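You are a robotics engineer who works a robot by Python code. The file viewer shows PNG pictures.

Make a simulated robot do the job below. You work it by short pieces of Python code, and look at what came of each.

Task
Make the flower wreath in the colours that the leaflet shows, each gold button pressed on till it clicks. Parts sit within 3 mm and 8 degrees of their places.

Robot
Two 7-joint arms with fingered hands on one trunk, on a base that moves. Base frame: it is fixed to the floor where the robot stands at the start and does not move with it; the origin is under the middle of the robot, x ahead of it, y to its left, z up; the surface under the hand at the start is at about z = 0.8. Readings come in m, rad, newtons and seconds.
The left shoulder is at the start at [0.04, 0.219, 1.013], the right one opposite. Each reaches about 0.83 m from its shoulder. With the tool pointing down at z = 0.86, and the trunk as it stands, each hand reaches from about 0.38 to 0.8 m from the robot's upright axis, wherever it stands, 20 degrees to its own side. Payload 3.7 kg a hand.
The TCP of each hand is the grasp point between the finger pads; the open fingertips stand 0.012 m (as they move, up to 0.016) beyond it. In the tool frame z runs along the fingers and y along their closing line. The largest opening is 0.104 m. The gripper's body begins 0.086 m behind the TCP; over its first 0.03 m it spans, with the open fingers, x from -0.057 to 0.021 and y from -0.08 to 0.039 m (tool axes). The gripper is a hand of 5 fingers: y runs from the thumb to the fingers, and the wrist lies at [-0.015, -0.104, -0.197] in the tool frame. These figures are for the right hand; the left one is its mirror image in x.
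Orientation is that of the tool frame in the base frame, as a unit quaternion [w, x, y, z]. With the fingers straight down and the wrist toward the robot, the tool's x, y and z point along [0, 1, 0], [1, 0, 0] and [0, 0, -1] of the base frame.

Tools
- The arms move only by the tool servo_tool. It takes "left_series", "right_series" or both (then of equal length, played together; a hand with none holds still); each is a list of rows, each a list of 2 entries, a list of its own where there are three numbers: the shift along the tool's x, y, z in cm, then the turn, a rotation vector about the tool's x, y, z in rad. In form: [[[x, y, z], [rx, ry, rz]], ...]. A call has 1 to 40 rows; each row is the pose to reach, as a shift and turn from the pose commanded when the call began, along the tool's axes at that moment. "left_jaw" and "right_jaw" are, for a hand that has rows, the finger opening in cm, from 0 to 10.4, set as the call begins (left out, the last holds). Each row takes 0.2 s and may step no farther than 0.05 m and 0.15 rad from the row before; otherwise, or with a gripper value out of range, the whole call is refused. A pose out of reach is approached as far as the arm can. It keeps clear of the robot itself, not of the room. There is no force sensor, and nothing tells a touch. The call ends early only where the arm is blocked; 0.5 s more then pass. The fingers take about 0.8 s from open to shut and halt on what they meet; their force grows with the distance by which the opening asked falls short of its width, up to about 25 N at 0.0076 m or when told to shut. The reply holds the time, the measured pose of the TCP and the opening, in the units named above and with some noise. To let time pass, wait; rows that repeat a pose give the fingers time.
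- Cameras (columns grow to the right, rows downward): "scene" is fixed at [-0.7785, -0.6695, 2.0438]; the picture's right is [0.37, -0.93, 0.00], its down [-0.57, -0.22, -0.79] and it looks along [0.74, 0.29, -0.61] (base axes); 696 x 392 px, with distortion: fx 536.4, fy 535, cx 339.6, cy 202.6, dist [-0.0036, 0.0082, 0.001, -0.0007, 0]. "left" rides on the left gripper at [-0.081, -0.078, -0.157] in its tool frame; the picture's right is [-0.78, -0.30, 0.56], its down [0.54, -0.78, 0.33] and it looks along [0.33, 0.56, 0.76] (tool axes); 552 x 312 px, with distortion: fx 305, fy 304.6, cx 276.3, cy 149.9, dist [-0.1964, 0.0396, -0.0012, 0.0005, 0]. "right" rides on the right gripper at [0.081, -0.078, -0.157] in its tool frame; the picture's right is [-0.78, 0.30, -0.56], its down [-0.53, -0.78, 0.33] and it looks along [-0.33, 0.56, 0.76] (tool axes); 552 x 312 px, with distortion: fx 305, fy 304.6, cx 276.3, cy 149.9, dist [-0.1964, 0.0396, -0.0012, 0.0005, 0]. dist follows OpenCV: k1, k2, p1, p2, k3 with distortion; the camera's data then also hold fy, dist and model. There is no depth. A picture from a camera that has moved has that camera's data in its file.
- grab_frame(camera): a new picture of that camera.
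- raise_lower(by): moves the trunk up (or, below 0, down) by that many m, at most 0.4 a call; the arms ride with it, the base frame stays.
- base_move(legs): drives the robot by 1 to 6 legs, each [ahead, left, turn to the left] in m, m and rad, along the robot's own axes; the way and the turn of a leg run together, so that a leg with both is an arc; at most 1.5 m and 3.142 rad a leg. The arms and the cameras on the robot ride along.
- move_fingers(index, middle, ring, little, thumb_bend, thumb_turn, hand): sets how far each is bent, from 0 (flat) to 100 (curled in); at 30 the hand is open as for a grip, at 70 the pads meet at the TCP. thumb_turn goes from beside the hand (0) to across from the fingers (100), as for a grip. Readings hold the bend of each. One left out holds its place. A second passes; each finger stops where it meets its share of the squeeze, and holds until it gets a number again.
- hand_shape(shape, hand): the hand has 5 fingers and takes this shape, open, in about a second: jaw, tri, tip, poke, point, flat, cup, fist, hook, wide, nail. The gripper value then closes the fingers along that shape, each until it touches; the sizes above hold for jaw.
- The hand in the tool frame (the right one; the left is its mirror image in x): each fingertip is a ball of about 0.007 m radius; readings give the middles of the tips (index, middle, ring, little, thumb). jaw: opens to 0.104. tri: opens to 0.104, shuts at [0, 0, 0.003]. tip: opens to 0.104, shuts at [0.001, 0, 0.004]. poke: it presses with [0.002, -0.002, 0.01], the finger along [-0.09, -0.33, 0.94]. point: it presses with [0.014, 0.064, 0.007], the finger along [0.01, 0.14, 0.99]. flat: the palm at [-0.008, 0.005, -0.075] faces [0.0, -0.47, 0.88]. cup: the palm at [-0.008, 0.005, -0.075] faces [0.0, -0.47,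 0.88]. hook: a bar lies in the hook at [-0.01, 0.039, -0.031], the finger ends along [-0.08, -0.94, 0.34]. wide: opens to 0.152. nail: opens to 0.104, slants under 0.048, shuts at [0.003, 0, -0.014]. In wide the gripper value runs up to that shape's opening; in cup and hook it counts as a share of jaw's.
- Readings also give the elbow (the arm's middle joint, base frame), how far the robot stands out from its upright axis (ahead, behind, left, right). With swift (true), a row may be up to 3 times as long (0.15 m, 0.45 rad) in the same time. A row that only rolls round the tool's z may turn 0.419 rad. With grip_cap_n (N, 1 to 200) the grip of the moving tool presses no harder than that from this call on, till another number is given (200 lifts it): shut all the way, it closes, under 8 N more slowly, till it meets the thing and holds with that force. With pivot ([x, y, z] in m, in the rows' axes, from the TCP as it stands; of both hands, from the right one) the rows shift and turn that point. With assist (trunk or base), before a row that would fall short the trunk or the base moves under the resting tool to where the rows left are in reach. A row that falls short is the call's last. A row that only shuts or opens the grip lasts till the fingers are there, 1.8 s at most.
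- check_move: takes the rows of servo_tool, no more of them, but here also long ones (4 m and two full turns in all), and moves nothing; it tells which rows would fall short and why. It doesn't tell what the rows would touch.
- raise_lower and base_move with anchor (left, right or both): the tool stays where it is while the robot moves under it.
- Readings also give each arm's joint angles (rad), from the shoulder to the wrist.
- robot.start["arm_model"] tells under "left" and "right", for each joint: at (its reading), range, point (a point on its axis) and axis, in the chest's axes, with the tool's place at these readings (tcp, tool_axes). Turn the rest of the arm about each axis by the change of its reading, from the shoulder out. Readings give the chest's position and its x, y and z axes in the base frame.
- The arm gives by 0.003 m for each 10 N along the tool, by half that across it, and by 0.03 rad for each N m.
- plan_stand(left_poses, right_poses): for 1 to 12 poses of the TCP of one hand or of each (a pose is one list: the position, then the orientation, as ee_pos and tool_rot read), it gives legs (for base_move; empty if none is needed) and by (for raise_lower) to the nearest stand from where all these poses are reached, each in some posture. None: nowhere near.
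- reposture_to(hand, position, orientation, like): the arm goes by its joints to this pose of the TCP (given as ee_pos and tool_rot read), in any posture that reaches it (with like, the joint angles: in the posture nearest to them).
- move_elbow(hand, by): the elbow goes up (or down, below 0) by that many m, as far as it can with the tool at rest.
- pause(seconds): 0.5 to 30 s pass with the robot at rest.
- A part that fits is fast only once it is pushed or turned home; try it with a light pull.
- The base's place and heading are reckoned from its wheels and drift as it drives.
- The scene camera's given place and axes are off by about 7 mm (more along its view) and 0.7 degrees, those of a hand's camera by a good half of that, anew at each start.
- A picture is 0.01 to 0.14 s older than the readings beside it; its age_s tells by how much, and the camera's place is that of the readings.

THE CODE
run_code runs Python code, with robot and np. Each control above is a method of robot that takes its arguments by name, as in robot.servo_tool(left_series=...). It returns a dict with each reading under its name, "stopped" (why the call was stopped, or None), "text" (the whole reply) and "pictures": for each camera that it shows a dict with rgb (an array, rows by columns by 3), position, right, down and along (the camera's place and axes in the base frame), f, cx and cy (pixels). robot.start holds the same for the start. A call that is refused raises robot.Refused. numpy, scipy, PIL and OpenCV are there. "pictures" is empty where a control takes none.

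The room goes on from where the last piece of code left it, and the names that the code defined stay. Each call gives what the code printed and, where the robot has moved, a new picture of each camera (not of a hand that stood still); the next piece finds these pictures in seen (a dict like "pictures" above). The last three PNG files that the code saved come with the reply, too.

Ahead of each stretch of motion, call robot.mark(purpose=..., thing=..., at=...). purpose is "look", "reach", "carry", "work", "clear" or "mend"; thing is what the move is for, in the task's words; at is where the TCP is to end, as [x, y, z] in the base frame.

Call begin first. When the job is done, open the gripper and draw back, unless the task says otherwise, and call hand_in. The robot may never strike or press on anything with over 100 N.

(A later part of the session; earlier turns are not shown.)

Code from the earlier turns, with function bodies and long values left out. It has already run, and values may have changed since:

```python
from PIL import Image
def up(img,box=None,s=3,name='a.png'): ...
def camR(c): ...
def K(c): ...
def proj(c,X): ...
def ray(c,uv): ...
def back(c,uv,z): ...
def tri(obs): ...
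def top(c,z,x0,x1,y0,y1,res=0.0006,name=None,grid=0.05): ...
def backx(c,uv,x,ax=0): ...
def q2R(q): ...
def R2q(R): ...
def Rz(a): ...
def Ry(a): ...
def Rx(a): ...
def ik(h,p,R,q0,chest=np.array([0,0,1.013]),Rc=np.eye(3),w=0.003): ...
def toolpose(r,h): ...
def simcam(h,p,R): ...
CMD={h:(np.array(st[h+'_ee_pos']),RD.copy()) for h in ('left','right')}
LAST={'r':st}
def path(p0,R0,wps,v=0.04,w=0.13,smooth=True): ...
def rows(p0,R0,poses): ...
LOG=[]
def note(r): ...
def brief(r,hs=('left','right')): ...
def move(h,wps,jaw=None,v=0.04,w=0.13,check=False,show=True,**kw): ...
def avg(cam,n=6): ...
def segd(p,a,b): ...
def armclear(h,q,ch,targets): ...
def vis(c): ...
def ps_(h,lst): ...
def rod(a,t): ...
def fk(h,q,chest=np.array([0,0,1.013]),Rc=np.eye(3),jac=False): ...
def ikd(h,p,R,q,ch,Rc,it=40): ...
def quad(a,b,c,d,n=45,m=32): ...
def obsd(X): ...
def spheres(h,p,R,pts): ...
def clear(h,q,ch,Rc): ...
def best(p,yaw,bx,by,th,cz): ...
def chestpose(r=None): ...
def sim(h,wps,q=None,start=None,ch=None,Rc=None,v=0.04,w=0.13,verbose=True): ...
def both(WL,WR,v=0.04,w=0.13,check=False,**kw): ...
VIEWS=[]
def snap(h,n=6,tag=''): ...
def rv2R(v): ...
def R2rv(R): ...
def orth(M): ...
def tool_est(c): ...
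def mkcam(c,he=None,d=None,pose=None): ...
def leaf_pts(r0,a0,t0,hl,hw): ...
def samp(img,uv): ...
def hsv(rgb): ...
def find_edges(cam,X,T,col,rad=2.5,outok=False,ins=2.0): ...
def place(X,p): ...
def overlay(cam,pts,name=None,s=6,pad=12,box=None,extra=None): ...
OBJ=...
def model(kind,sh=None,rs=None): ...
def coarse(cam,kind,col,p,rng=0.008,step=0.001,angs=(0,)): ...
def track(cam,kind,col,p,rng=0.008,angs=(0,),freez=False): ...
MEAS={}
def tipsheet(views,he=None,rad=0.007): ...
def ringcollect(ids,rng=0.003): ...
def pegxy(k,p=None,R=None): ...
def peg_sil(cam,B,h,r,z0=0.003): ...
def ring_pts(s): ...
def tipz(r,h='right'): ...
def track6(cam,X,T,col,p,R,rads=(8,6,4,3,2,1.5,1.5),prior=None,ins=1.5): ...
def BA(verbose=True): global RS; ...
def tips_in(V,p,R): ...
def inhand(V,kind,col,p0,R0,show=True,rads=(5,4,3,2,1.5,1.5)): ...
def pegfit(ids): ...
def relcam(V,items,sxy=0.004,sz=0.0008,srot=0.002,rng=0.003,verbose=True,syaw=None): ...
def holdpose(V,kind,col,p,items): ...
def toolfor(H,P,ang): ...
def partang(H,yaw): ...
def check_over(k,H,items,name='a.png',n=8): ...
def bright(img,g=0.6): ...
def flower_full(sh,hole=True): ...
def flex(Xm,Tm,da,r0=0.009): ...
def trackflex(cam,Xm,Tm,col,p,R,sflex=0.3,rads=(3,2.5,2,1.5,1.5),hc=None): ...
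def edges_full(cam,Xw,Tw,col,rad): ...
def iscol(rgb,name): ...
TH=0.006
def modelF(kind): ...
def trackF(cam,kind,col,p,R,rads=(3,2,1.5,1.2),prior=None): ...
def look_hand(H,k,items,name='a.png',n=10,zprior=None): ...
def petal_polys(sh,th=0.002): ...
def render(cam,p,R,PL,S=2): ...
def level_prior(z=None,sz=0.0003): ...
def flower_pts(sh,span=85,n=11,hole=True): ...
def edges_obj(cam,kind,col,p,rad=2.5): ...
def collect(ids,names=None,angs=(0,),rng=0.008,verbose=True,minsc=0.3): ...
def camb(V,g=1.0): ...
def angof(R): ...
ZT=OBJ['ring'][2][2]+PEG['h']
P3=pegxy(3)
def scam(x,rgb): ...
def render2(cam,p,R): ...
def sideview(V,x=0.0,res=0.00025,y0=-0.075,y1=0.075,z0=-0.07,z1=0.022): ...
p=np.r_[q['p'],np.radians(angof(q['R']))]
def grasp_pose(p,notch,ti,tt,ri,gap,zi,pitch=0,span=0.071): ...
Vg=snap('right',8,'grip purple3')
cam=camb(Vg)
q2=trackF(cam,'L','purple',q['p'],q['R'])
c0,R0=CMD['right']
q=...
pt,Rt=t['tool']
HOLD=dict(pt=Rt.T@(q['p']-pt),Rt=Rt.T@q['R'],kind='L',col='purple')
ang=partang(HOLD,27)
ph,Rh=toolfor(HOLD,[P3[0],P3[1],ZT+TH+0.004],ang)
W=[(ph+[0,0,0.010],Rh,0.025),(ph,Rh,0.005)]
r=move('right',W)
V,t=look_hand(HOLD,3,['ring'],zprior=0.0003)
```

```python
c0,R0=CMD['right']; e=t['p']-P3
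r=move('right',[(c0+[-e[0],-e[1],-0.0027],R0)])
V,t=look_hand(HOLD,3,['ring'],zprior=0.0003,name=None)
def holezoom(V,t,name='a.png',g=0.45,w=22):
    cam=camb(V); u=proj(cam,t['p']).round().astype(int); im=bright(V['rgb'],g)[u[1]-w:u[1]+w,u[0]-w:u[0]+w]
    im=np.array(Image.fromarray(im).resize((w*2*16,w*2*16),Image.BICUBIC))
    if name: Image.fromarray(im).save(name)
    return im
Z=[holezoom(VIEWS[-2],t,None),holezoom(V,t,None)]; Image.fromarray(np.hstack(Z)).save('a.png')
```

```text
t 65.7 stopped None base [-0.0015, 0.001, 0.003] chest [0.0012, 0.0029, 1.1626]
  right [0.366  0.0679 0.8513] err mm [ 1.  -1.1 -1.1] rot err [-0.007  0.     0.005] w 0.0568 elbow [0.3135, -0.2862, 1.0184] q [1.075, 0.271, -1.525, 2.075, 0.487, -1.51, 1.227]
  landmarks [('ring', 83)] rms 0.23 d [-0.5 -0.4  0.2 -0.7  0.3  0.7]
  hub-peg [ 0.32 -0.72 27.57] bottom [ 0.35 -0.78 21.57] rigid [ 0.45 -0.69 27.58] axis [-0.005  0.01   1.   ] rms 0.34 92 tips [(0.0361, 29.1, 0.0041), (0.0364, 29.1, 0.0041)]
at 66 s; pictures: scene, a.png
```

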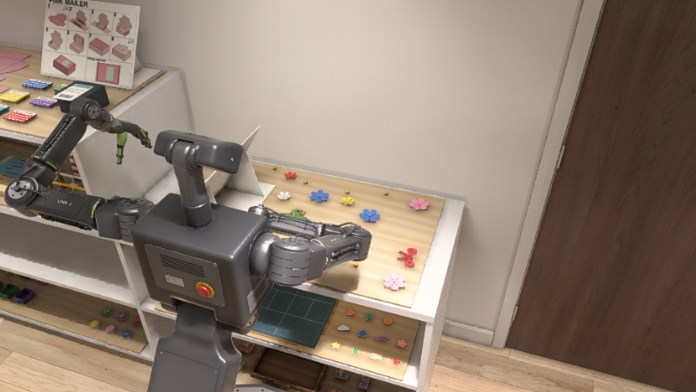

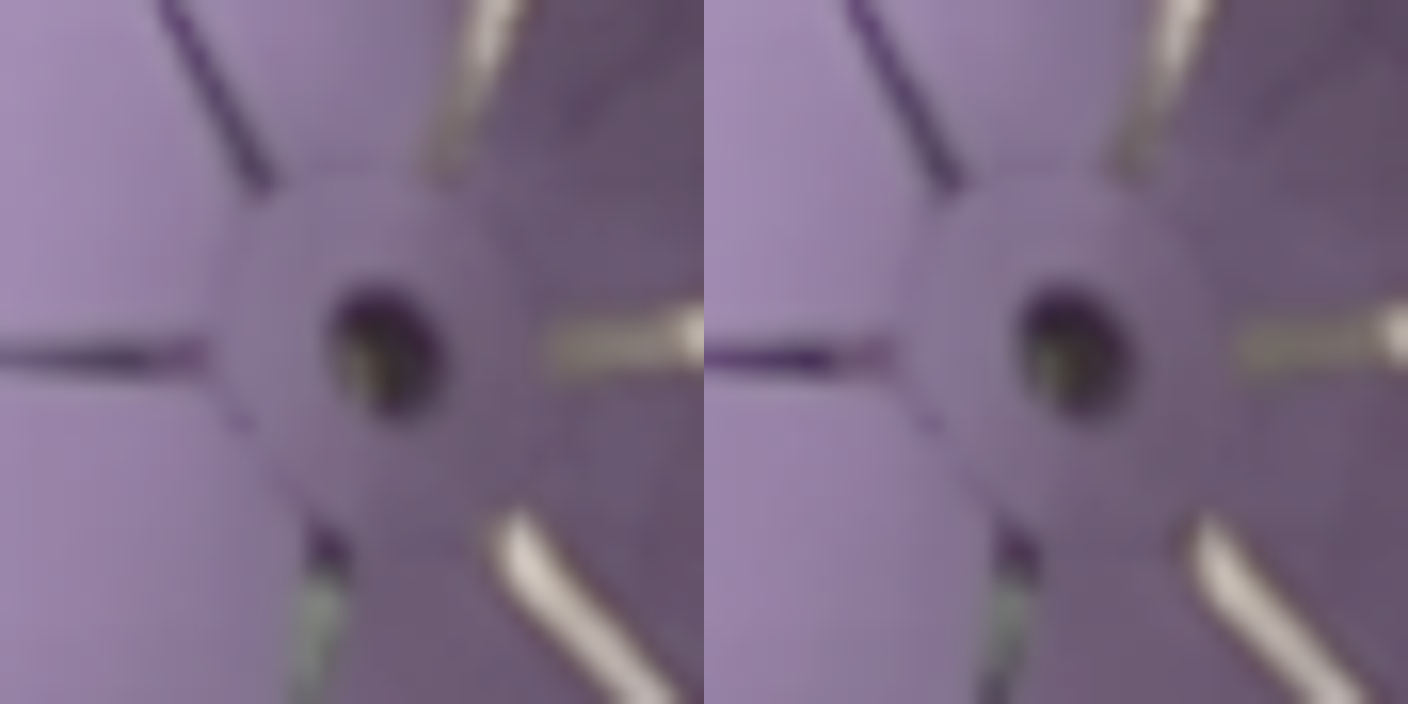

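```python
c0,R0=CMD['right']; e=t['p']-P3
r=move('right',[(c0+[-e[0],-e[1]+0.0003,-0.0005],R0)])
V,t=look_hand(HOLD,3,['ring'],zprior=0.0003,name=None)
holezoom(V,t)
```

```text
t 66.1 stopped None base [-0.0015, 0.001, 0.003] chest [0.0012, 0.0029, 1.1626]
  right [0.364  0.068  0.8518] err mm [-0.7 -2.1 -0.1] rot err [-0.007  0.     0.005] w 0.0568 elbow [0.3137, -0.2853, 1.0164] q [1.075, 0.265, -1.527, 2.072, 0.485, -1.511, 1.229]
  landmarks [('ring', 83)] rms 0.21 d [-0.   0.3  0.  -0.6  0.5  0.9]
  hub-peg [-0.36  0.97 27.65] bottom [-0.34  0.91 21.65] rigid [-0.24  1.01 27.67] axis [-0.004  0.01   1.   ] rms 0.37 90 tips [(0.0353, 28.5, 0.0043), (0.0372, 29.6, 0.0042)]
at 66 s; pictures: scene, a.png
```

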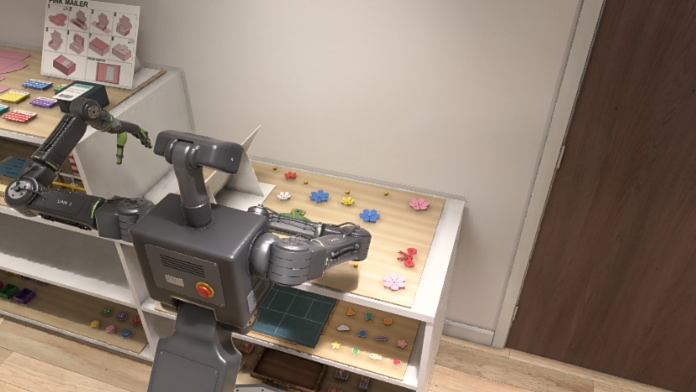

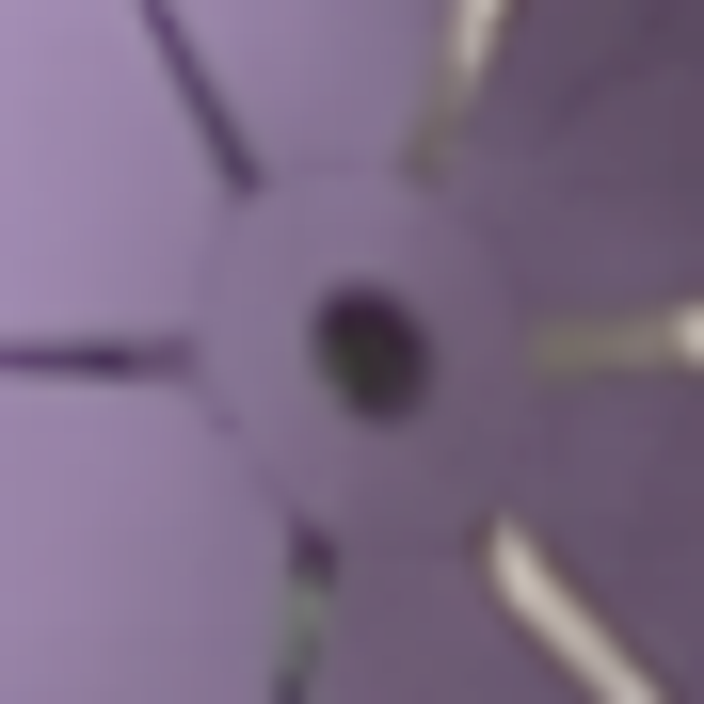

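```python
c0,R0=CMD['right']; e=t['p']-P3
r=move('right',[(c0+[-e[0]*0.6,-e[1]*0.7,-0.0008],R0),(c0+[-e[0]*0.6,-e[1]*0.7,-0.0028],R0)]); print(r['right_fingertips'])
V,t=look_hand(HOLD,3,['ring'],zprior=0.001,name='b.png'); print(t['pt'],HOLD['pt'])
holezoom(V,t)
```

```text
t 66.9 stopped None base [-0.0015, 0.001, 0.003] chest [0.0012, 0.0029, 1.1626]
  right [0.3644 0.0686 0.8491] err mm [-0.5 -0.8  0. ] rot err [ 0.002  0.004 -0.004] w 0.0568 elbow [0.3144, -0.2864, 1.0148] q [1.066, 0.271, -1.527, 2.07, 0.478, -1.504, 1.234]
[[0.0054, 0.0571, 0.0028], [-0.0092, -0.008, -0.0576], [-0.0243, -0.0101, -0.0634], [-0.0386, -0.0096, -0.0647], [0.0019, -0.0153, 0.0024]]
  landmarks [('ring', 81)] rms 0.2 d [-0.3 -0.2  0.1  0.2  0.3 -0. ]
  hub-peg [ 0.25  0.05 24.49] bottom [ 0.27  0.03 18.49] rigid [ 0.26  0.08 24.67] axis [-0.002  0.003  1.   ] rms 0.33 93 tips [(0.0357, 29.0, 0.0043), (0.0368, 29.2, 0.0044)]
[0.00369846 0.02179404 0.0070466 ] [0.0037191  0.02181701 0.00686642]
at 67 s; pictures: scene, b.png, a.png
```

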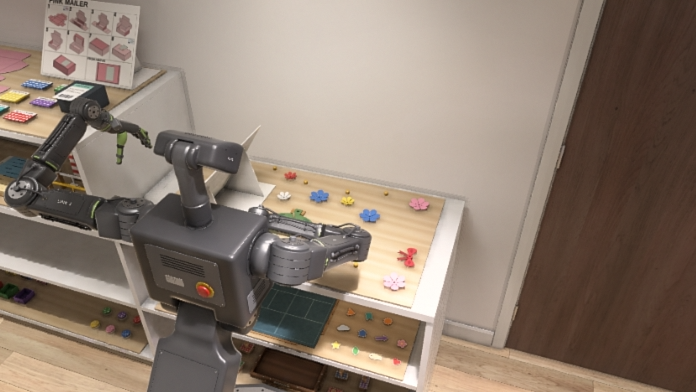

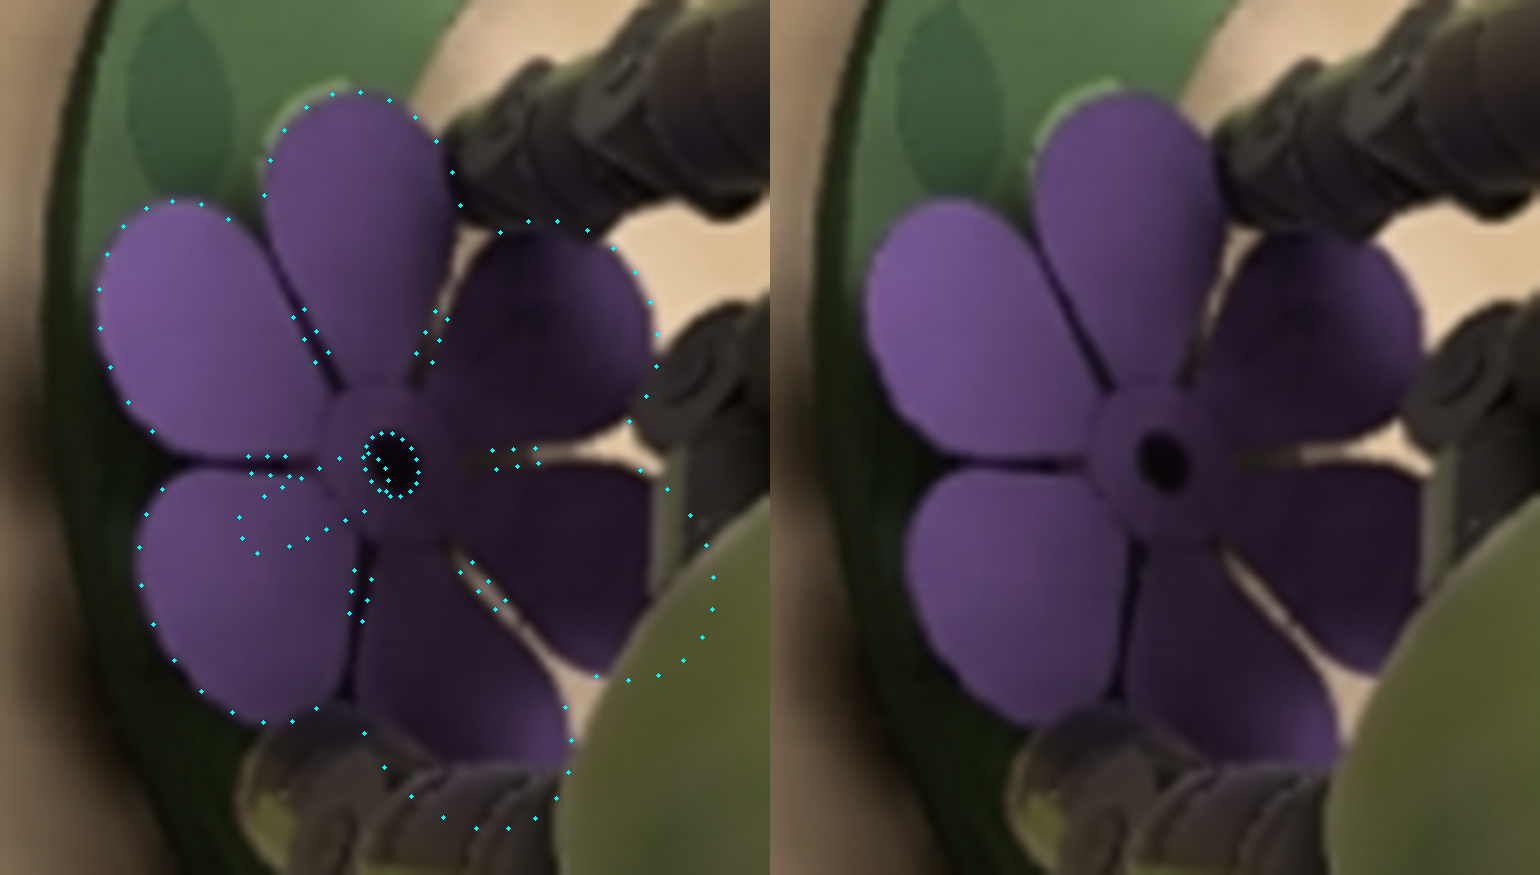

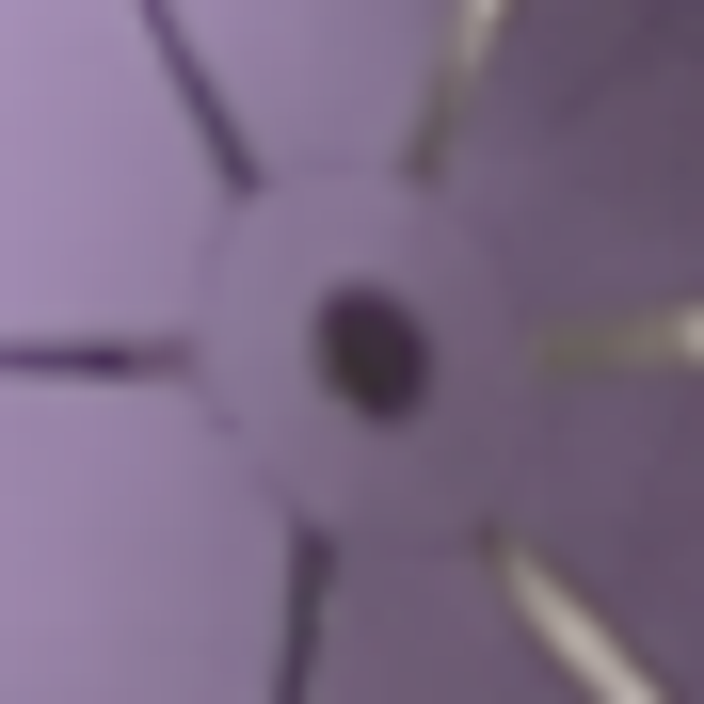

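```python
c0,R0=CMD['right']
r=move('right',[(c0+[0,0,-0.003],R0,0.002)]); print(r['right_fingertips'])
V,t=look_hand(HOLD,3,['ring'],zprior=0.001,name='b.png'); print(t['pt'],HOLD['pt'])
holezoom(V,t)
```

```text
t 67.5 stopped None base [-0.0015, 0.001, 0.003] chest [0.0012, 0.0029, 1.1626]
  right [0.3645 0.0692 0.8458] err mm [-0.4 -0.2 -0.3] rot err [ 0.002  0.004 -0.004] w 0.0572 elbow [0.3134, -0.2848, 1.012] q [1.059, 0.272, -1.531, 2.065, 0.469, -1.497, 1.234]
[[0.0054, 0.0571, 0.0028], [-0.0092, -0.008, -0.0576], [-0.0243, -0.0101, -0.0634], [-0.0386, -0.0096, -0.0647], [0.0019, -0.0153, 0.0024]]
  landmarks [('ring', 84)] rms 0.21 d [-0.1 -0.9 -0.2  0.7  0.2 -0.2]
  hub-peg [ 0.21 -0.05 20.98] bottom [ 0.24 -0.04 14.98] rigid [ 0.23 -0.03 21.15] axis [-0.005 -0.001  1.   ] rms 0.3 89 tips [(0.0359, 30.3, 0.0045), (0.0366, 27.9, 0.0049)]
[0.00371294 0.0217827  0.00703979] [0.0037191  0.02181701 0.00686642]
at 68 s; pictures: scene, right, b.png, a.png
```

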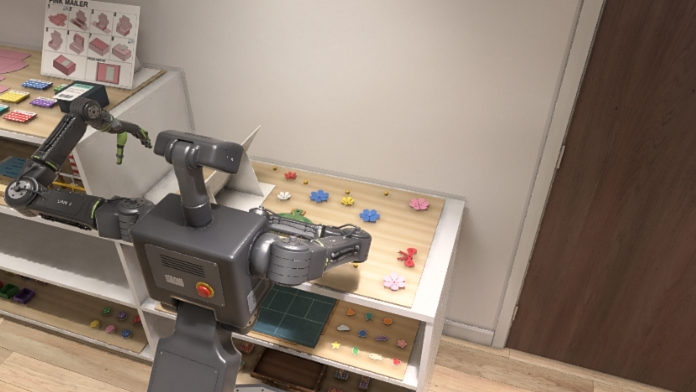

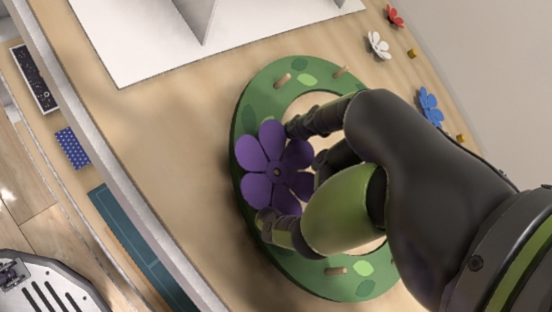

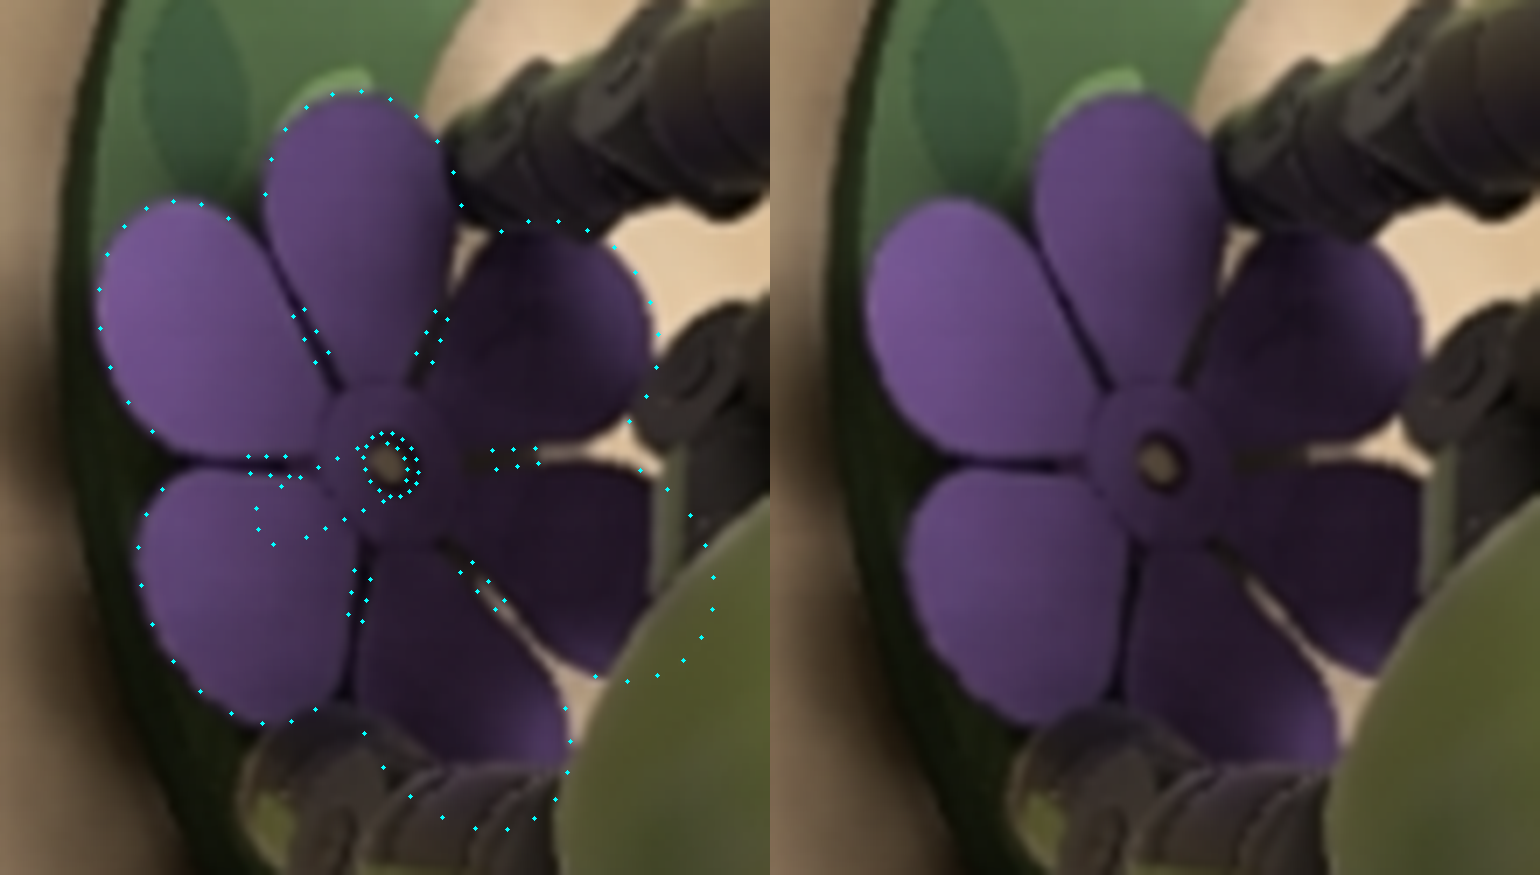

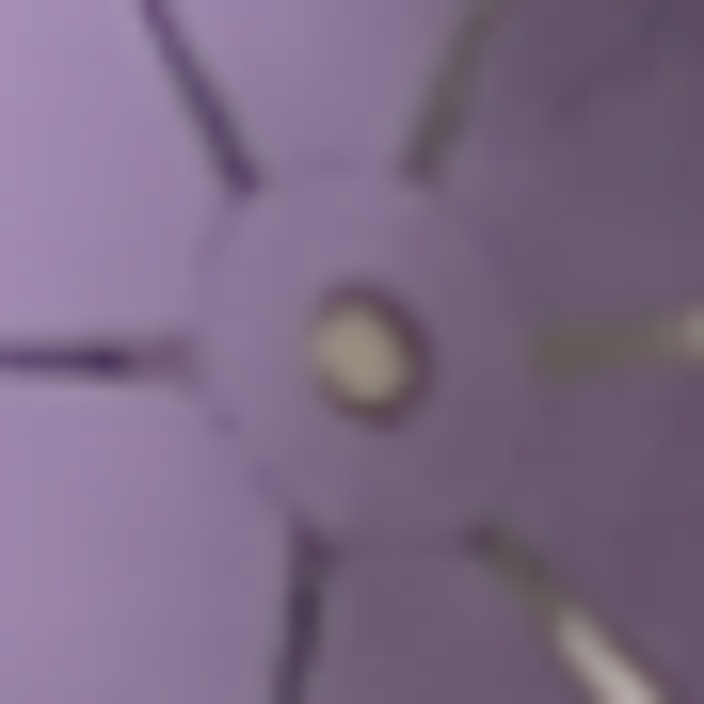

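```python
c0,R0=CMD['right']
r=move('right',[(c0+[0,0,-0.0142],R0,0.006)])
V,t=look_hand(HOLD,3,['ring'],zprior=0.001,name=None)
c0,R0=CMD['right']; u=R0[:,1]
robot.mark(purpose='clear',thing='purple large flower',at=(c0+[0,0,0.04]).tolist())
r=note(robot.move_fingers(thumb_bend=53,hand='right')); print(r['time_s'],r['right_fingertips'],r['right_gripper_width'])
r=move('right',[(c0+0.004*u+[0,0,0.001],R0),(c0+0.004*u+[0,0,0.012],R0,0.012),(c0+[0.02,-0.01,0.045],R0,0.03)])
V=snap('right',8,'placed purple'); relcam(V,['ring']); cam=camb(V)
q=trackF(cam,'L','purple',P3+[0,0,0.006],Rz(2.2)); print(((q['p']-P3)*1000).round(2),q['R'][:,2].round(3),angof(q['R']),q['rms'])
up(bright(V['rgb'],0.7),(130,70,400,312),5,'a.png')
```

```text
t 68.4 stopped None base [-0.0015, 0.001, 0.003] chest [0.001, 0.0028, 1.1626]
  right [0.3651 0.069  0.8313] err mm [ 0.2 -0.4 -0.6] rot err [ 0.002  0.004 -0.004] w 0.0572 elbow [0.3074, -0.2851, 1.0071] q [1.035, 0.276, -1.552, 2.042, 0.435, -1.47, 1.234]
  landmarks [('ring', 86)] rms 0.22 d [-0.6 -0.4 -0.3  0.2  1.  -0.4]
  hub-peg [0.18 0.14 6.73] bottom [0.18 0.11 0.73] rigid [0.32 0.25 6.74] axis [-0.     0.006  1.   ] rms 0.35 88 tips [(0.0362, 29.2, 0.0047), (0.0363, 28.9, 0.0046)]
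69.7 [[0.0055, 0.056, 0.0033], [-0.0092, -0.008, -0.0576], [-0.0243, -0.0101, -0.0634], [-0.0386, -0.0096, -0.0647], [0.0011, -0.0234, 0.0028]] 0.0643
t 71.0 stopped None base [-0.0015, 0.001, 0.003] chest [0.0013, 0.0028, 1.1626]
  right [0.3854 0.0583 0.8758] err mm [ 0.5 -1.1 -1.1] rot err [ 0.002  0.004 -0.004] w 0.0673 elbow [0.3227, -0.2962, 1.0349] q [1.127, 0.305, -1.468, 2.073, 0.571, -1.499, 1.189]
  landmarks [('ring', 93)] rms 0.21 d [-1.2 -0.6  0.1  0.1  0.6  0.2]
[-0.82  0.09  7.34] [ 0.004 -0.008  1.   ] 1.8808144719180249 0.1926406229136837
at 71 s; pictures: scene, right, a.png
```

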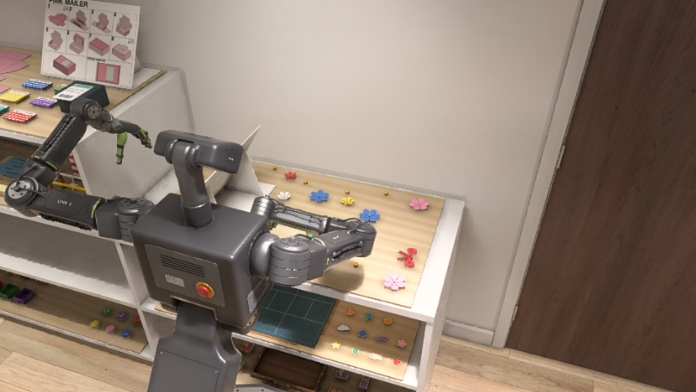

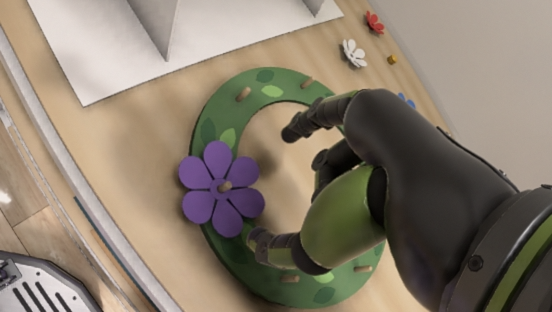

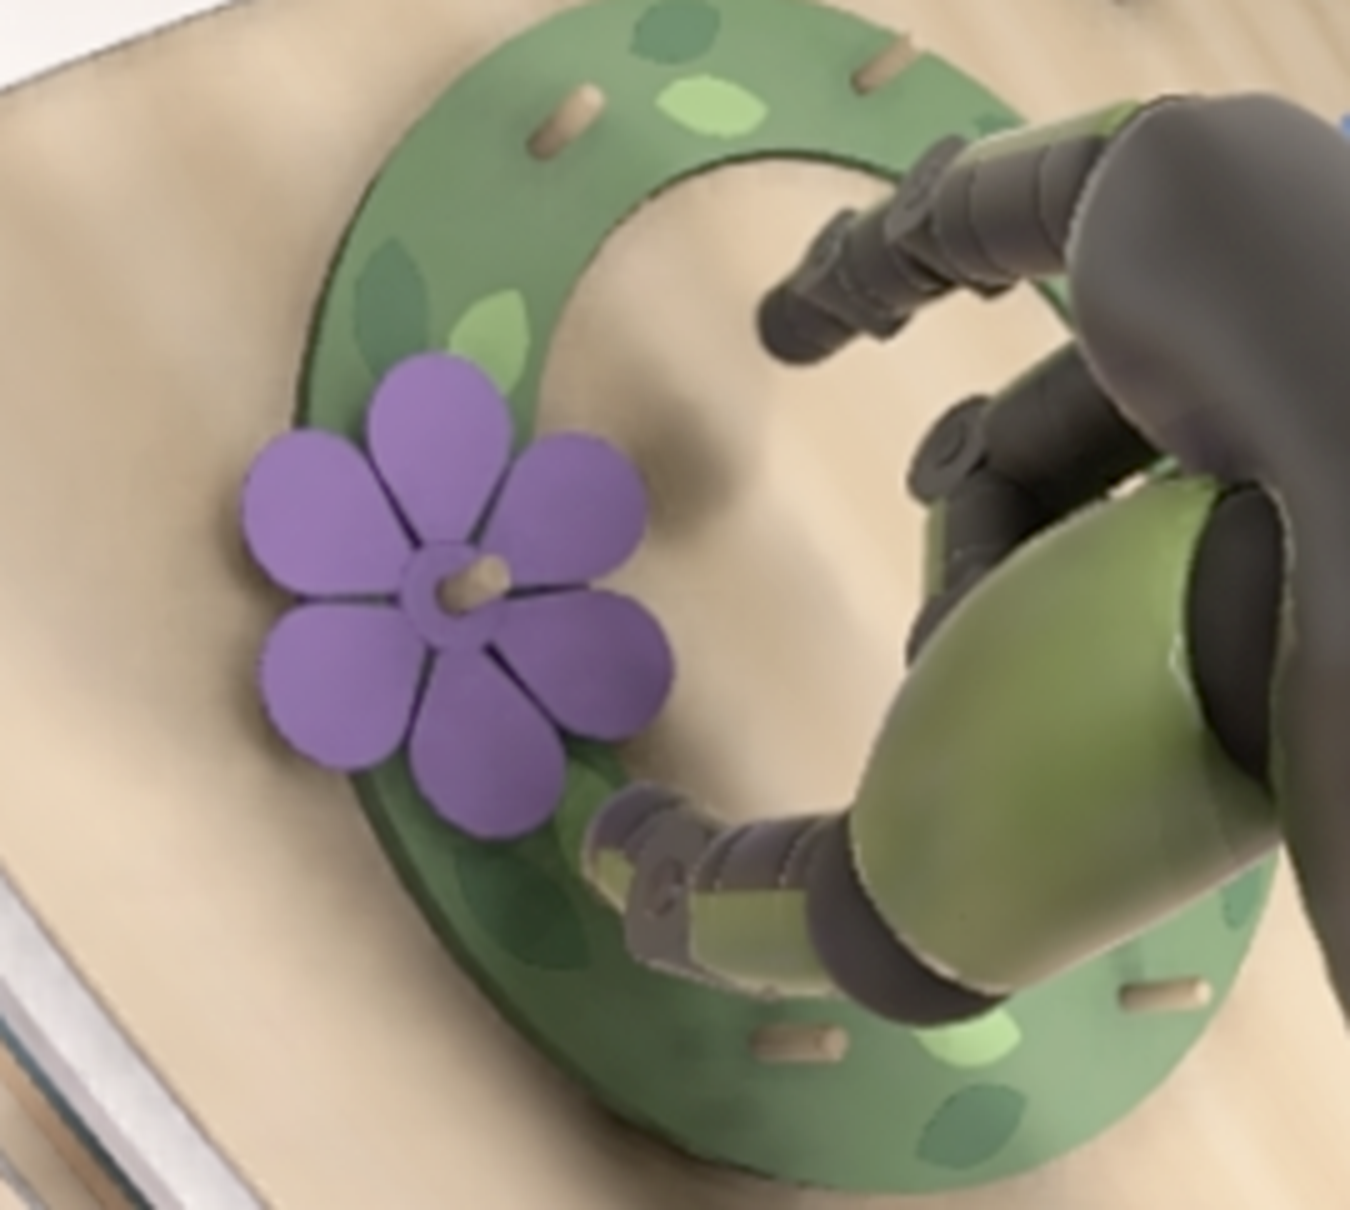

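```python
OBJ.pop('purple2'); 
for k in [k for k in MEAS if k[1]=='purple2']: MEAS.pop(k)
q=trackF(cam,'L','purple',P3+[0,0,0.006],Rz(2.2),prior=level_prior(P3[2]+0.006))
LM={n:o for n,o in OBJ.items()}
OBJ['on3']=['L','purple',np.r_[q['p'],np.radians(angof(q['R']))],'placed']; print(((q['p']-P3)*1000).round(2))
GONE={'purple'}
def marks(excl=()): return [n for n in OBJ if n not in GONE and n not in excl]
GEO={'L':dict(ri=0.0357,span=0.0722,zi=0.0032,pitch=-0.3,th=0.006)}
def tipsof(h='right'): return np.array(LAST['r'][h+'_fingertips'])[[0,4]]
def gpose(p,notch,kind,h='right',gap=0.003):
    ti,tt=tipsof(h); g=GEO[kind]
    return grasp_pose(p,notch,ti,tt,g['ri'],gap,g['zi'],g['pitch'],g['span'])
def see_part(name,h='right',rng=0.004,n=6,lm=True,tag=''):
    kind,col,p=OBJ[name][:3]; V=snap(h,n,name+tag)
    if lm: relcam(V,marks([name]),verbose=False)
    cam=camb(V); t=track(cam,kind,col,p,rng,angs=(-4,0,4))
    q=trackF(cam,kind,col,t['p'][:3],Rz(np.degrees(t['p'][3])),rads=(2,1.5,1.2),prior=level_prior(p[2],0.0002))
    pn=np.r_[q['p'][:2],p[2],np.radians(angof(q['R']))]
    print('  ',name,pn[:3].round(4),round(angof(q['R']),1),'rms',round(q['rms'],2),q['ok'].sum(),'d',(V.get('d',np.zeros(6))*1000).round(1),'tips',tips_in(V,q['p'],q['R']))
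    OBJ[name][2]=pn; return V,q
def nearest_notch(p,want): return (np.degrees(p[3])+30-want+30)%60-30+want
def goto_part(name,want,label,via=(),h='right',hover=0.022,**kw):
    kind,col,p=OBJ[name][:3]; tg,Rg=gpose(p,nearest_notch(p,want),kind,h)
    W=list(via)+[(tg+[0,0,hover+0.02],Rg,0.045),(tg+[0,0,hover],Rg,0.02)]
    qq,e,w=sim(h,W+[(tg,Rg)])
    if e>0.002 or w['leaf']<0.012 or w['box']<0.012: print('NOT MOVED'); return
    robot.mark(purpose='reach',thing=label,at=tg.tolist())
    r=move(h,W,**kw); V,q=see_part(name,h,0.008)
    p=OBJ[name][2]; tg,Rg=gpose(p,nearest_notch(p,want),kind,h)
    off=camb(V)['tool'][0]-V['T'][0]; off[2]=0
    r=move(h,[(tg-off,Rg,0.011)]); V,q=see_part(name,h)
    up(bright(V['rgb'],0.7),(180,70,420,290) if h=='right' else (132,70,372,290),4,'a.png')
    return V,q
V,q=goto_part('blueB',20,'blue large flower')
```

```text
[-0.25  0.01  6.27]
right err 0.0001 {'leaf': 0.154, 'wall': 0.185, 'box': 0.548, 'body': 0.11, 'table': 0.104, 'cam': 0.059} q [ 1.19  0.52 -1.32  0.96  1.11 -0.8   0.27] elbow [ 0.307 -0.356  1.064]
t 73.5 stopped None base [-0.0015, 0.001, 0.003] chest [0.0011, 0.0012, 1.1618]
  right [ 0.6786 -0.2148  0.8443] err mm [1.3 0.7 1. ] rot err [ 0.     0.004 -0.001] w 0.061 elbow [0.3063, -0.3628, 1.0686] q [1.218, 0.531, -1.281, 1.011, 1.091, -0.867, 0.283]
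   blueB [ 0.69   -0.2085  0.8149] -13.7 rms 0.24 111 d [ 1.3  1.  -0.2 -0.3  0.7  0. ] tips [(0.0336, 31.9, 0.0264), (0.042, 28.8, 0.0273)]
t 74.6 stopped None base [-0.0015, 0.001, 0.003] chest [0.0012, 0.0014, 1.1618]
  right [ 0.6823 -0.2139  0.8206] err mm [0.2 1.  0. ] rot err [-0.001  0.005  0.005] w 0.0588 elbow [0.3113, -0.3508, 1.0566] q [1.185, 0.496, -1.278, 0.939, 1.089, -0.819, 0.248]
   blueB [ 0.6899 -0.2084  0.8149] -13.1 rms 0.26 95 d [ 0.   0.8 -0.4 -0.6  0.9  0.2] tips [(0.0359, 29.8, 0.002), (0.0376, 32.0, 0.0032)]
at 75 s; pictures: scene, right, a.png
```

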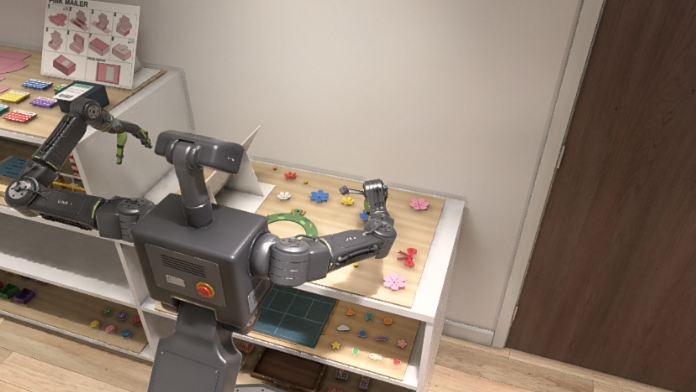

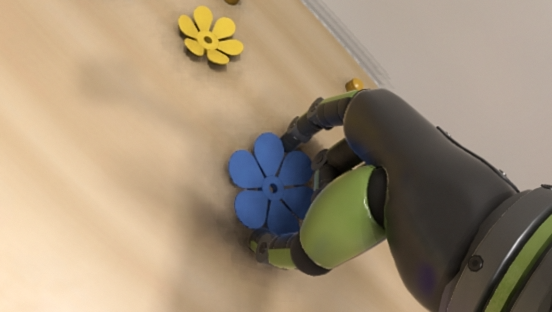

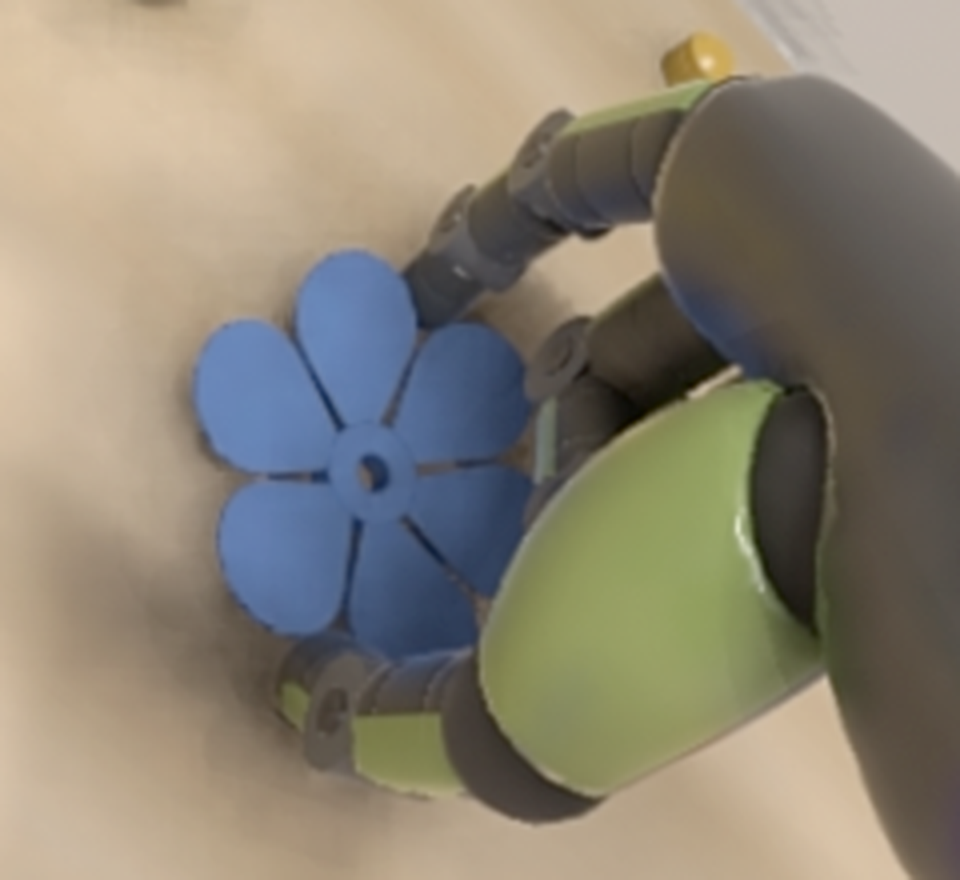

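```python
for r_ in LOG[-17:]: print(r_['time_s'],r_['right_shape'],r_['right_fingertips'][0],r_['right_fingertips'][4],r_['right_bend'],r_['right_gripper_width'])
```

```text
56.5 fingers [0.0131, 0.059, 0.0012] [0.0009, -0.013, 0.0004] [32.0, 100.0, 100.0, 99.0, 48.0, 100.0] 0.0577
57.4 fingers [0.0061, 0.0551, 0.0037] [-0.0002, -0.0221, 0.0031] [33.0, 100.0, 100.0, 99.0, 50.0, 100.0] 0.0627
58.7 fingers [0.0058, 0.0477, 0.0038] [0.0002, -0.036, 0.0028] [39.0, 100.0, 100.0, 99.0, 47.0, 100.0] 0.0682
60.0 fingers [0.0059, 0.0523, 0.0047] [-0.0008, -0.0293, 0.0034] [34.0, 100.0, 100.0, 99.0, 50.0, 100.0] 0.0661
61.1 fingers [0.006, 0.0546, 0.0038] [-0.0008, -0.0293, 0.0034] [33.0, 100.0, 100.0, 99.0, 49.0, 100.0] 0.0676
62.4 fingers [0.006, 0.0563, 0.0033] [-0.0003, -0.0163, 0.002] [32.0, 100.0, 100.0, 99.0, 53.0, 100.0] 0.0576
63.6 fingers [0.0054, 0.0571, 0.0028] [0.0019, -0.0153, 0.0024] [31.0, 100.0, 100.0, 99.0, 50.0, 100.0] 0.0568
65.1 fingers [0.0054, 0.0571, 0.0028] [0.0019, -0.0153, 0.0024] [31.0, 100.0, 100.0, 99.0, 50.0, 100.0] 0.0568
65.7 fingers [0.0054, 0.0571, 0.0028] [0.0019, -0.0153, 0.0024] [31.0, 100.0, 100.0, 99.0, 50.0, 100.0] 0.0568
66.1 fingers [0.0054, 0.0571, 0.0028] [0.0019, -0.0153, 0.0024] [31.0, 100.0, 100.0, 99.0, 50.0, 100.0] 0.0568
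66.9 fingers [0.0054, 0.0571, 0.0028] [0.0019, -0.0153, 0.0024] [31.0, 100.0, 100.0, 99.0, 50.0, 100.0] 0.0568
67.5 fingers [0.0054, 0.0571, 0.0028] [0.0019, -0.0153, 0.0024] [31.0, 100.0, 100.0, 99.0, 50.0, 100.0] 0.0572
68.4 fingers [0.0054, 0.0571, 0.0028] [0.0019, -0.0153, 0.0024] [31.0, 100.0, 100.0, 99.0, 50.0, 100.0] 0.0572
69.7 fingers [0.0055, 0.056, 0.0033] [0.0011, -0.0234, 0.0028] [33.0, 100.0, 100.0, 99.0, 52.0, 100.0] 0.0643
71.0 fingers [0.0057, 0.0523, 0.0035] [0.0019, -0.0292, 0.0017] [35.0, 100.0, 100.0, 99.0, 50.0, 100.0] 0.0673
73.5 fingers [0.0061, 0.0463, 0.0027] [0.0019, -0.0292, 0.0017] [40.0, 100.0, 100.0, 99.0, 51.0, 100.0] 0.061
74.6 fingers [0.0061, 0.0442, 0.0035] [0.0002, -0.029, 0.0021] [42.0, 100.0, 100.0, 99.0, 52.0, 100.0] 0.0588
at 75 s; pictures: none, as the robot has not moved
```

```python
import inspect
for r in LOG[-22:]:
    print(r.get('time_s'),r['right_bend'],np.round(r['right_fingertips'][0],4),np.round(r['right_fingertips'][4],4),np.round(r['right_ee_pos'],4))
V,q=see_part('blueB')
up(bright(V['rgb'],0.7),(180,70,420,290),4,'a.png')
```

```text
50.6 [71.0, 98.0, 100.0, 100.0, 70.0, 100.0] [0.0028 0.0018 0.0036] [-0.0003 -0.009   0.0037] [0.4206 0.0422 0.8602]
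52.2 [71.0, 98.0, 100.0, 100.0, 70.0, 100.0] [0.0028 0.0018 0.0036] [-0.0003 -0.009   0.0037] [0.4025 0.0421 0.8676]
53.8 [26.0, 96.0, 97.0, 95.0, 100.0, 59.0] [0.0129 0.0634 0.0001] [ 0.0182  0.0331 -0.0271] [0.4027 0.0416 0.8676]
55.1 [32.0, 100.0, 100.0, 99.0, 89.0, 88.0] [0.0132 0.0552 0.0041] [ 0.0172  0.0181 -0.0121] [0.4028 0.0417 0.8676]
55.6 [32.0, 100.0, 100.0, 99.0, 86.0, 89.0] [0.0131 0.059  0.0012] [ 0.0156  0.0136 -0.0101] [0.4028 0.0417 0.8676]
56.5 [32.0, 100.0, 100.0, 99.0, 48.0, 100.0] [0.0131 0.059  0.0012] [ 0.0009 -0.013   0.0004] [0.4277 0.0156 0.864 ]
57.4 [33.0, 100.0, 100.0, 99.0, 50.0, 100.0] [0.0061 0.0551 0.0037] [-0.0002 -0.0221  0.0031] [0.4272 0.0159 0.8638]
58.7 [39.0, 100.0, 100.0, 99.0, 47.0, 100.0] [0.0058 0.0477 0.0038] [ 0.0002 -0.036   0.0028] [0.4273 0.016  0.8639]
60.0 [34.0, 100.0, 100.0, 99.0, 50.0, 100.0] [0.0059 0.0523 0.0047] [-0.0008 -0.0293  0.0034] [0.4273 0.016  0.8639]
61.1 [33.0, 100.0, 100.0, 99.0, 49.0, 100.0] [0.006  0.0546 0.0038] [-0.0008 -0.0293  0.0034] [0.4301 0.0223 0.8286]
62.4 [32.0, 100.0, 100.0, 99.0, 53.0, 100.0] [0.006  0.0563 0.0033] [-0.0003 -0.0163  0.002 ] [0.4301 0.0226 0.8287]
63.6 [31.0, 100.0, 100.0, 99.0, 50.0, 100.0] [0.0054 0.0571 0.0028] [ 0.0019 -0.0153  0.0024] [0.4299 0.0219 0.8638]
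65.1 [31.0, 100.0, 100.0, 99.0, 50.0, 100.0] [0.0054 0.0571 0.0028] [ 0.0019 -0.0153  0.0024] [0.364  0.0679 0.8543]
65.7 [31.0, 100.0, 100.0, 99.0, 50.0, 100.0] [0.0054 0.0571 0.0028] [ 0.0019 -0.0153  0.0024] [0.366  0.0679 0.8513]
66.1 [31.0, 100.0, 100.0, 99.0, 50.0, 100.0] [0.0054 0.0571 0.0028] [ 0.0019 -0.0153  0.0024] [0.364  0.068  0.8518]
66.9 [31.0, 100.0, 100.0, 99.0, 50.0, 100.0] [0.0054 0.0571 0.0028] [ 0.0019 -0.0153  0.0024] [0.3644 0.0686 0.8491]
67.5 [31.0, 100.0, 100.0, 99.0, 50.0, 100.0] [0.0054 0.0571 0.0028] [ 0.0019 -0.0153  0.0024] [0.3645 0.0692 0.8458]
68.4 [31.0, 100.0, 100.0, 99.0, 50.0, 100.0] [0.0054 0.0571 0.0028] [ 0.0019 -0.0153  0.0024] [0.3651 0.069  0.8313]
69.7 [33.0, 100.0, 100.0, 99.0, 52.0, 100.0] [0.0055 0.056  0.0033] [ 0.0011 -0.0234  0.0028] [0.3652 0.0692 0.8316]
71.0 [35.0, 100.0, 100.0, 99.0, 50.0, 100.0] [0.0057 0.0523 0.0035] [ 0.0019 -0.0292  0.0017] [0.3854 0.0583 0.8758]
73.5 [40.0, 100.0, 100.0, 99.0, 51.0, 100.0] [0.0061 0.0463 0.0027] [ 0.0019 -0.0292  0.0017] [ 0.6786 -0.2148  0.8443]
74.6 [42.0, 100.0, 100.0, 99.0, 52.0, 100.0] [0.0061 0.0442 0.0035] [ 0.0002 -0.029   0.0021] [ 0.6823 -0.2139  0.8206]
   blueB [ 0.6899 -0.2084  0.8149] -13.1 rms 0.24 95 d [ 0.   0.8 -0.4 -0.6  0.8  0.3] tips [(0.0359, 29.7, 0.002), (0.0376, 32.0, 0.0032)]
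at 75 s; pictures: a.png
```

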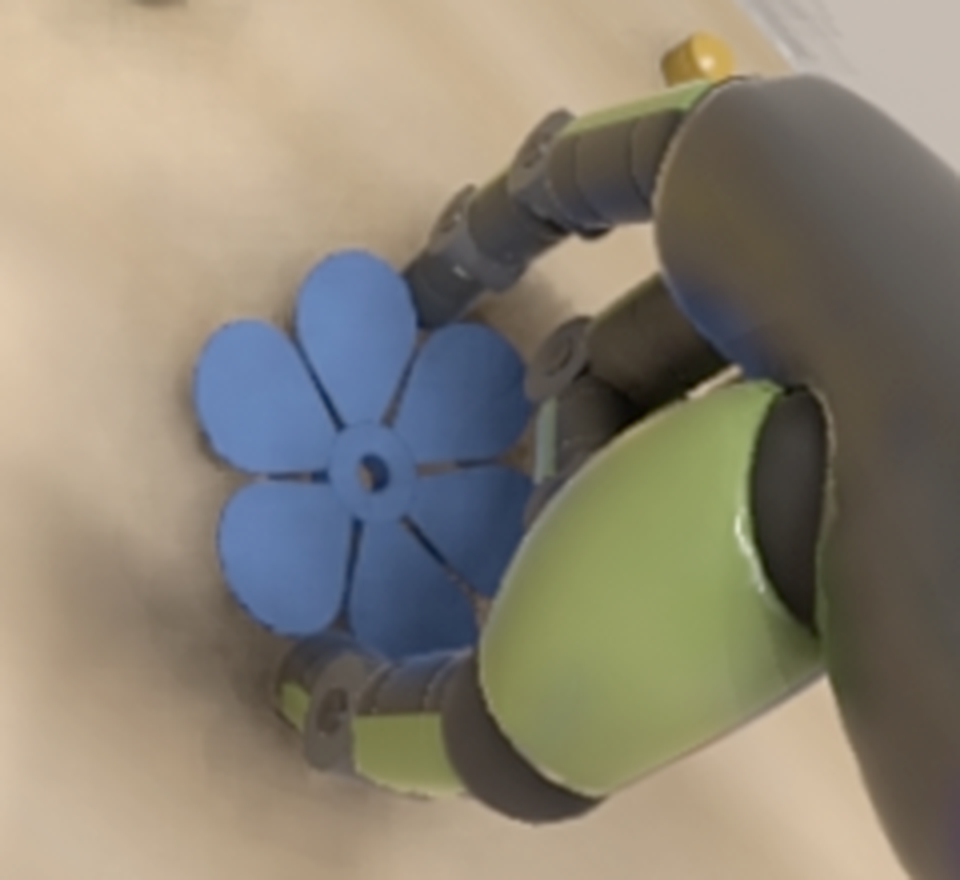

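```python
robot.mark(purpose='reach',thing='large blue flower',at=[0.675,-0.2165,0.8206])
r=note(robot.move_fingers(hand='right',index=32,thumb_bend=54)); brief(r,('right',))
print(r['right_bend'],r['right_fingertips'][0],r['right_fingertips'][4])
V,q=see_part('blueB')
```

```text
t 75.7 stopped None base [-0.0015, 0.001, 0.003] chest [0.0013, 0.0014, 1.1618]
  right [ 0.6825 -0.214   0.8208] err mm [0.4 0.9 0.2] rot err [-0.001  0.005  0.005] w 0.0576 elbow [0.3113, -0.3508, 1.0566] q [1.187, 0.496, -1.279, 0.939, 1.089, -0.819, 0.248]
[42.0, 100.0, 100.0, 99.0, 52.0, 100.0] [0.0061, 0.0442, 0.0035] [0.0006, -0.0278, 0.003]
   blueB [ 0.6906 -0.208   0.8149] -13.7 rms 0.27 93 d [ 0.   0.8 -0.3 -0.6  0.9  0.3] tips [(0.0352, 29.9, 0.002), (0.037, 32.5, 0.0024)]
at 76 s; pictures: scene
```

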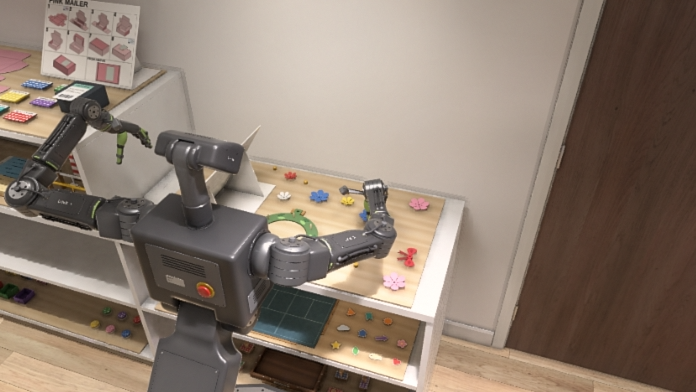

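```python
g=robot.grab_frame(camera='right'); print({k:v for k,v in g.items() if k not in('pictures','text')}); print(g['text'][:600])
V,q=see_part('blueB')
up(bright(V['rgb'],0.7),(180,70,420,290),4,'a.png')
```

```text
{'stopped': None, 'taken': ''}
taken
   blueB [ 0.6906 -0.208   0.8149] -13.7 rms 0.27 93 d [ 0.   0.8 -0.4 -0.5  0.9  0.2] tips [(0.0352, 29.9, 0.002), (0.037, 32.5, 0.0024)]
at 76 s; pictures: a.png
```

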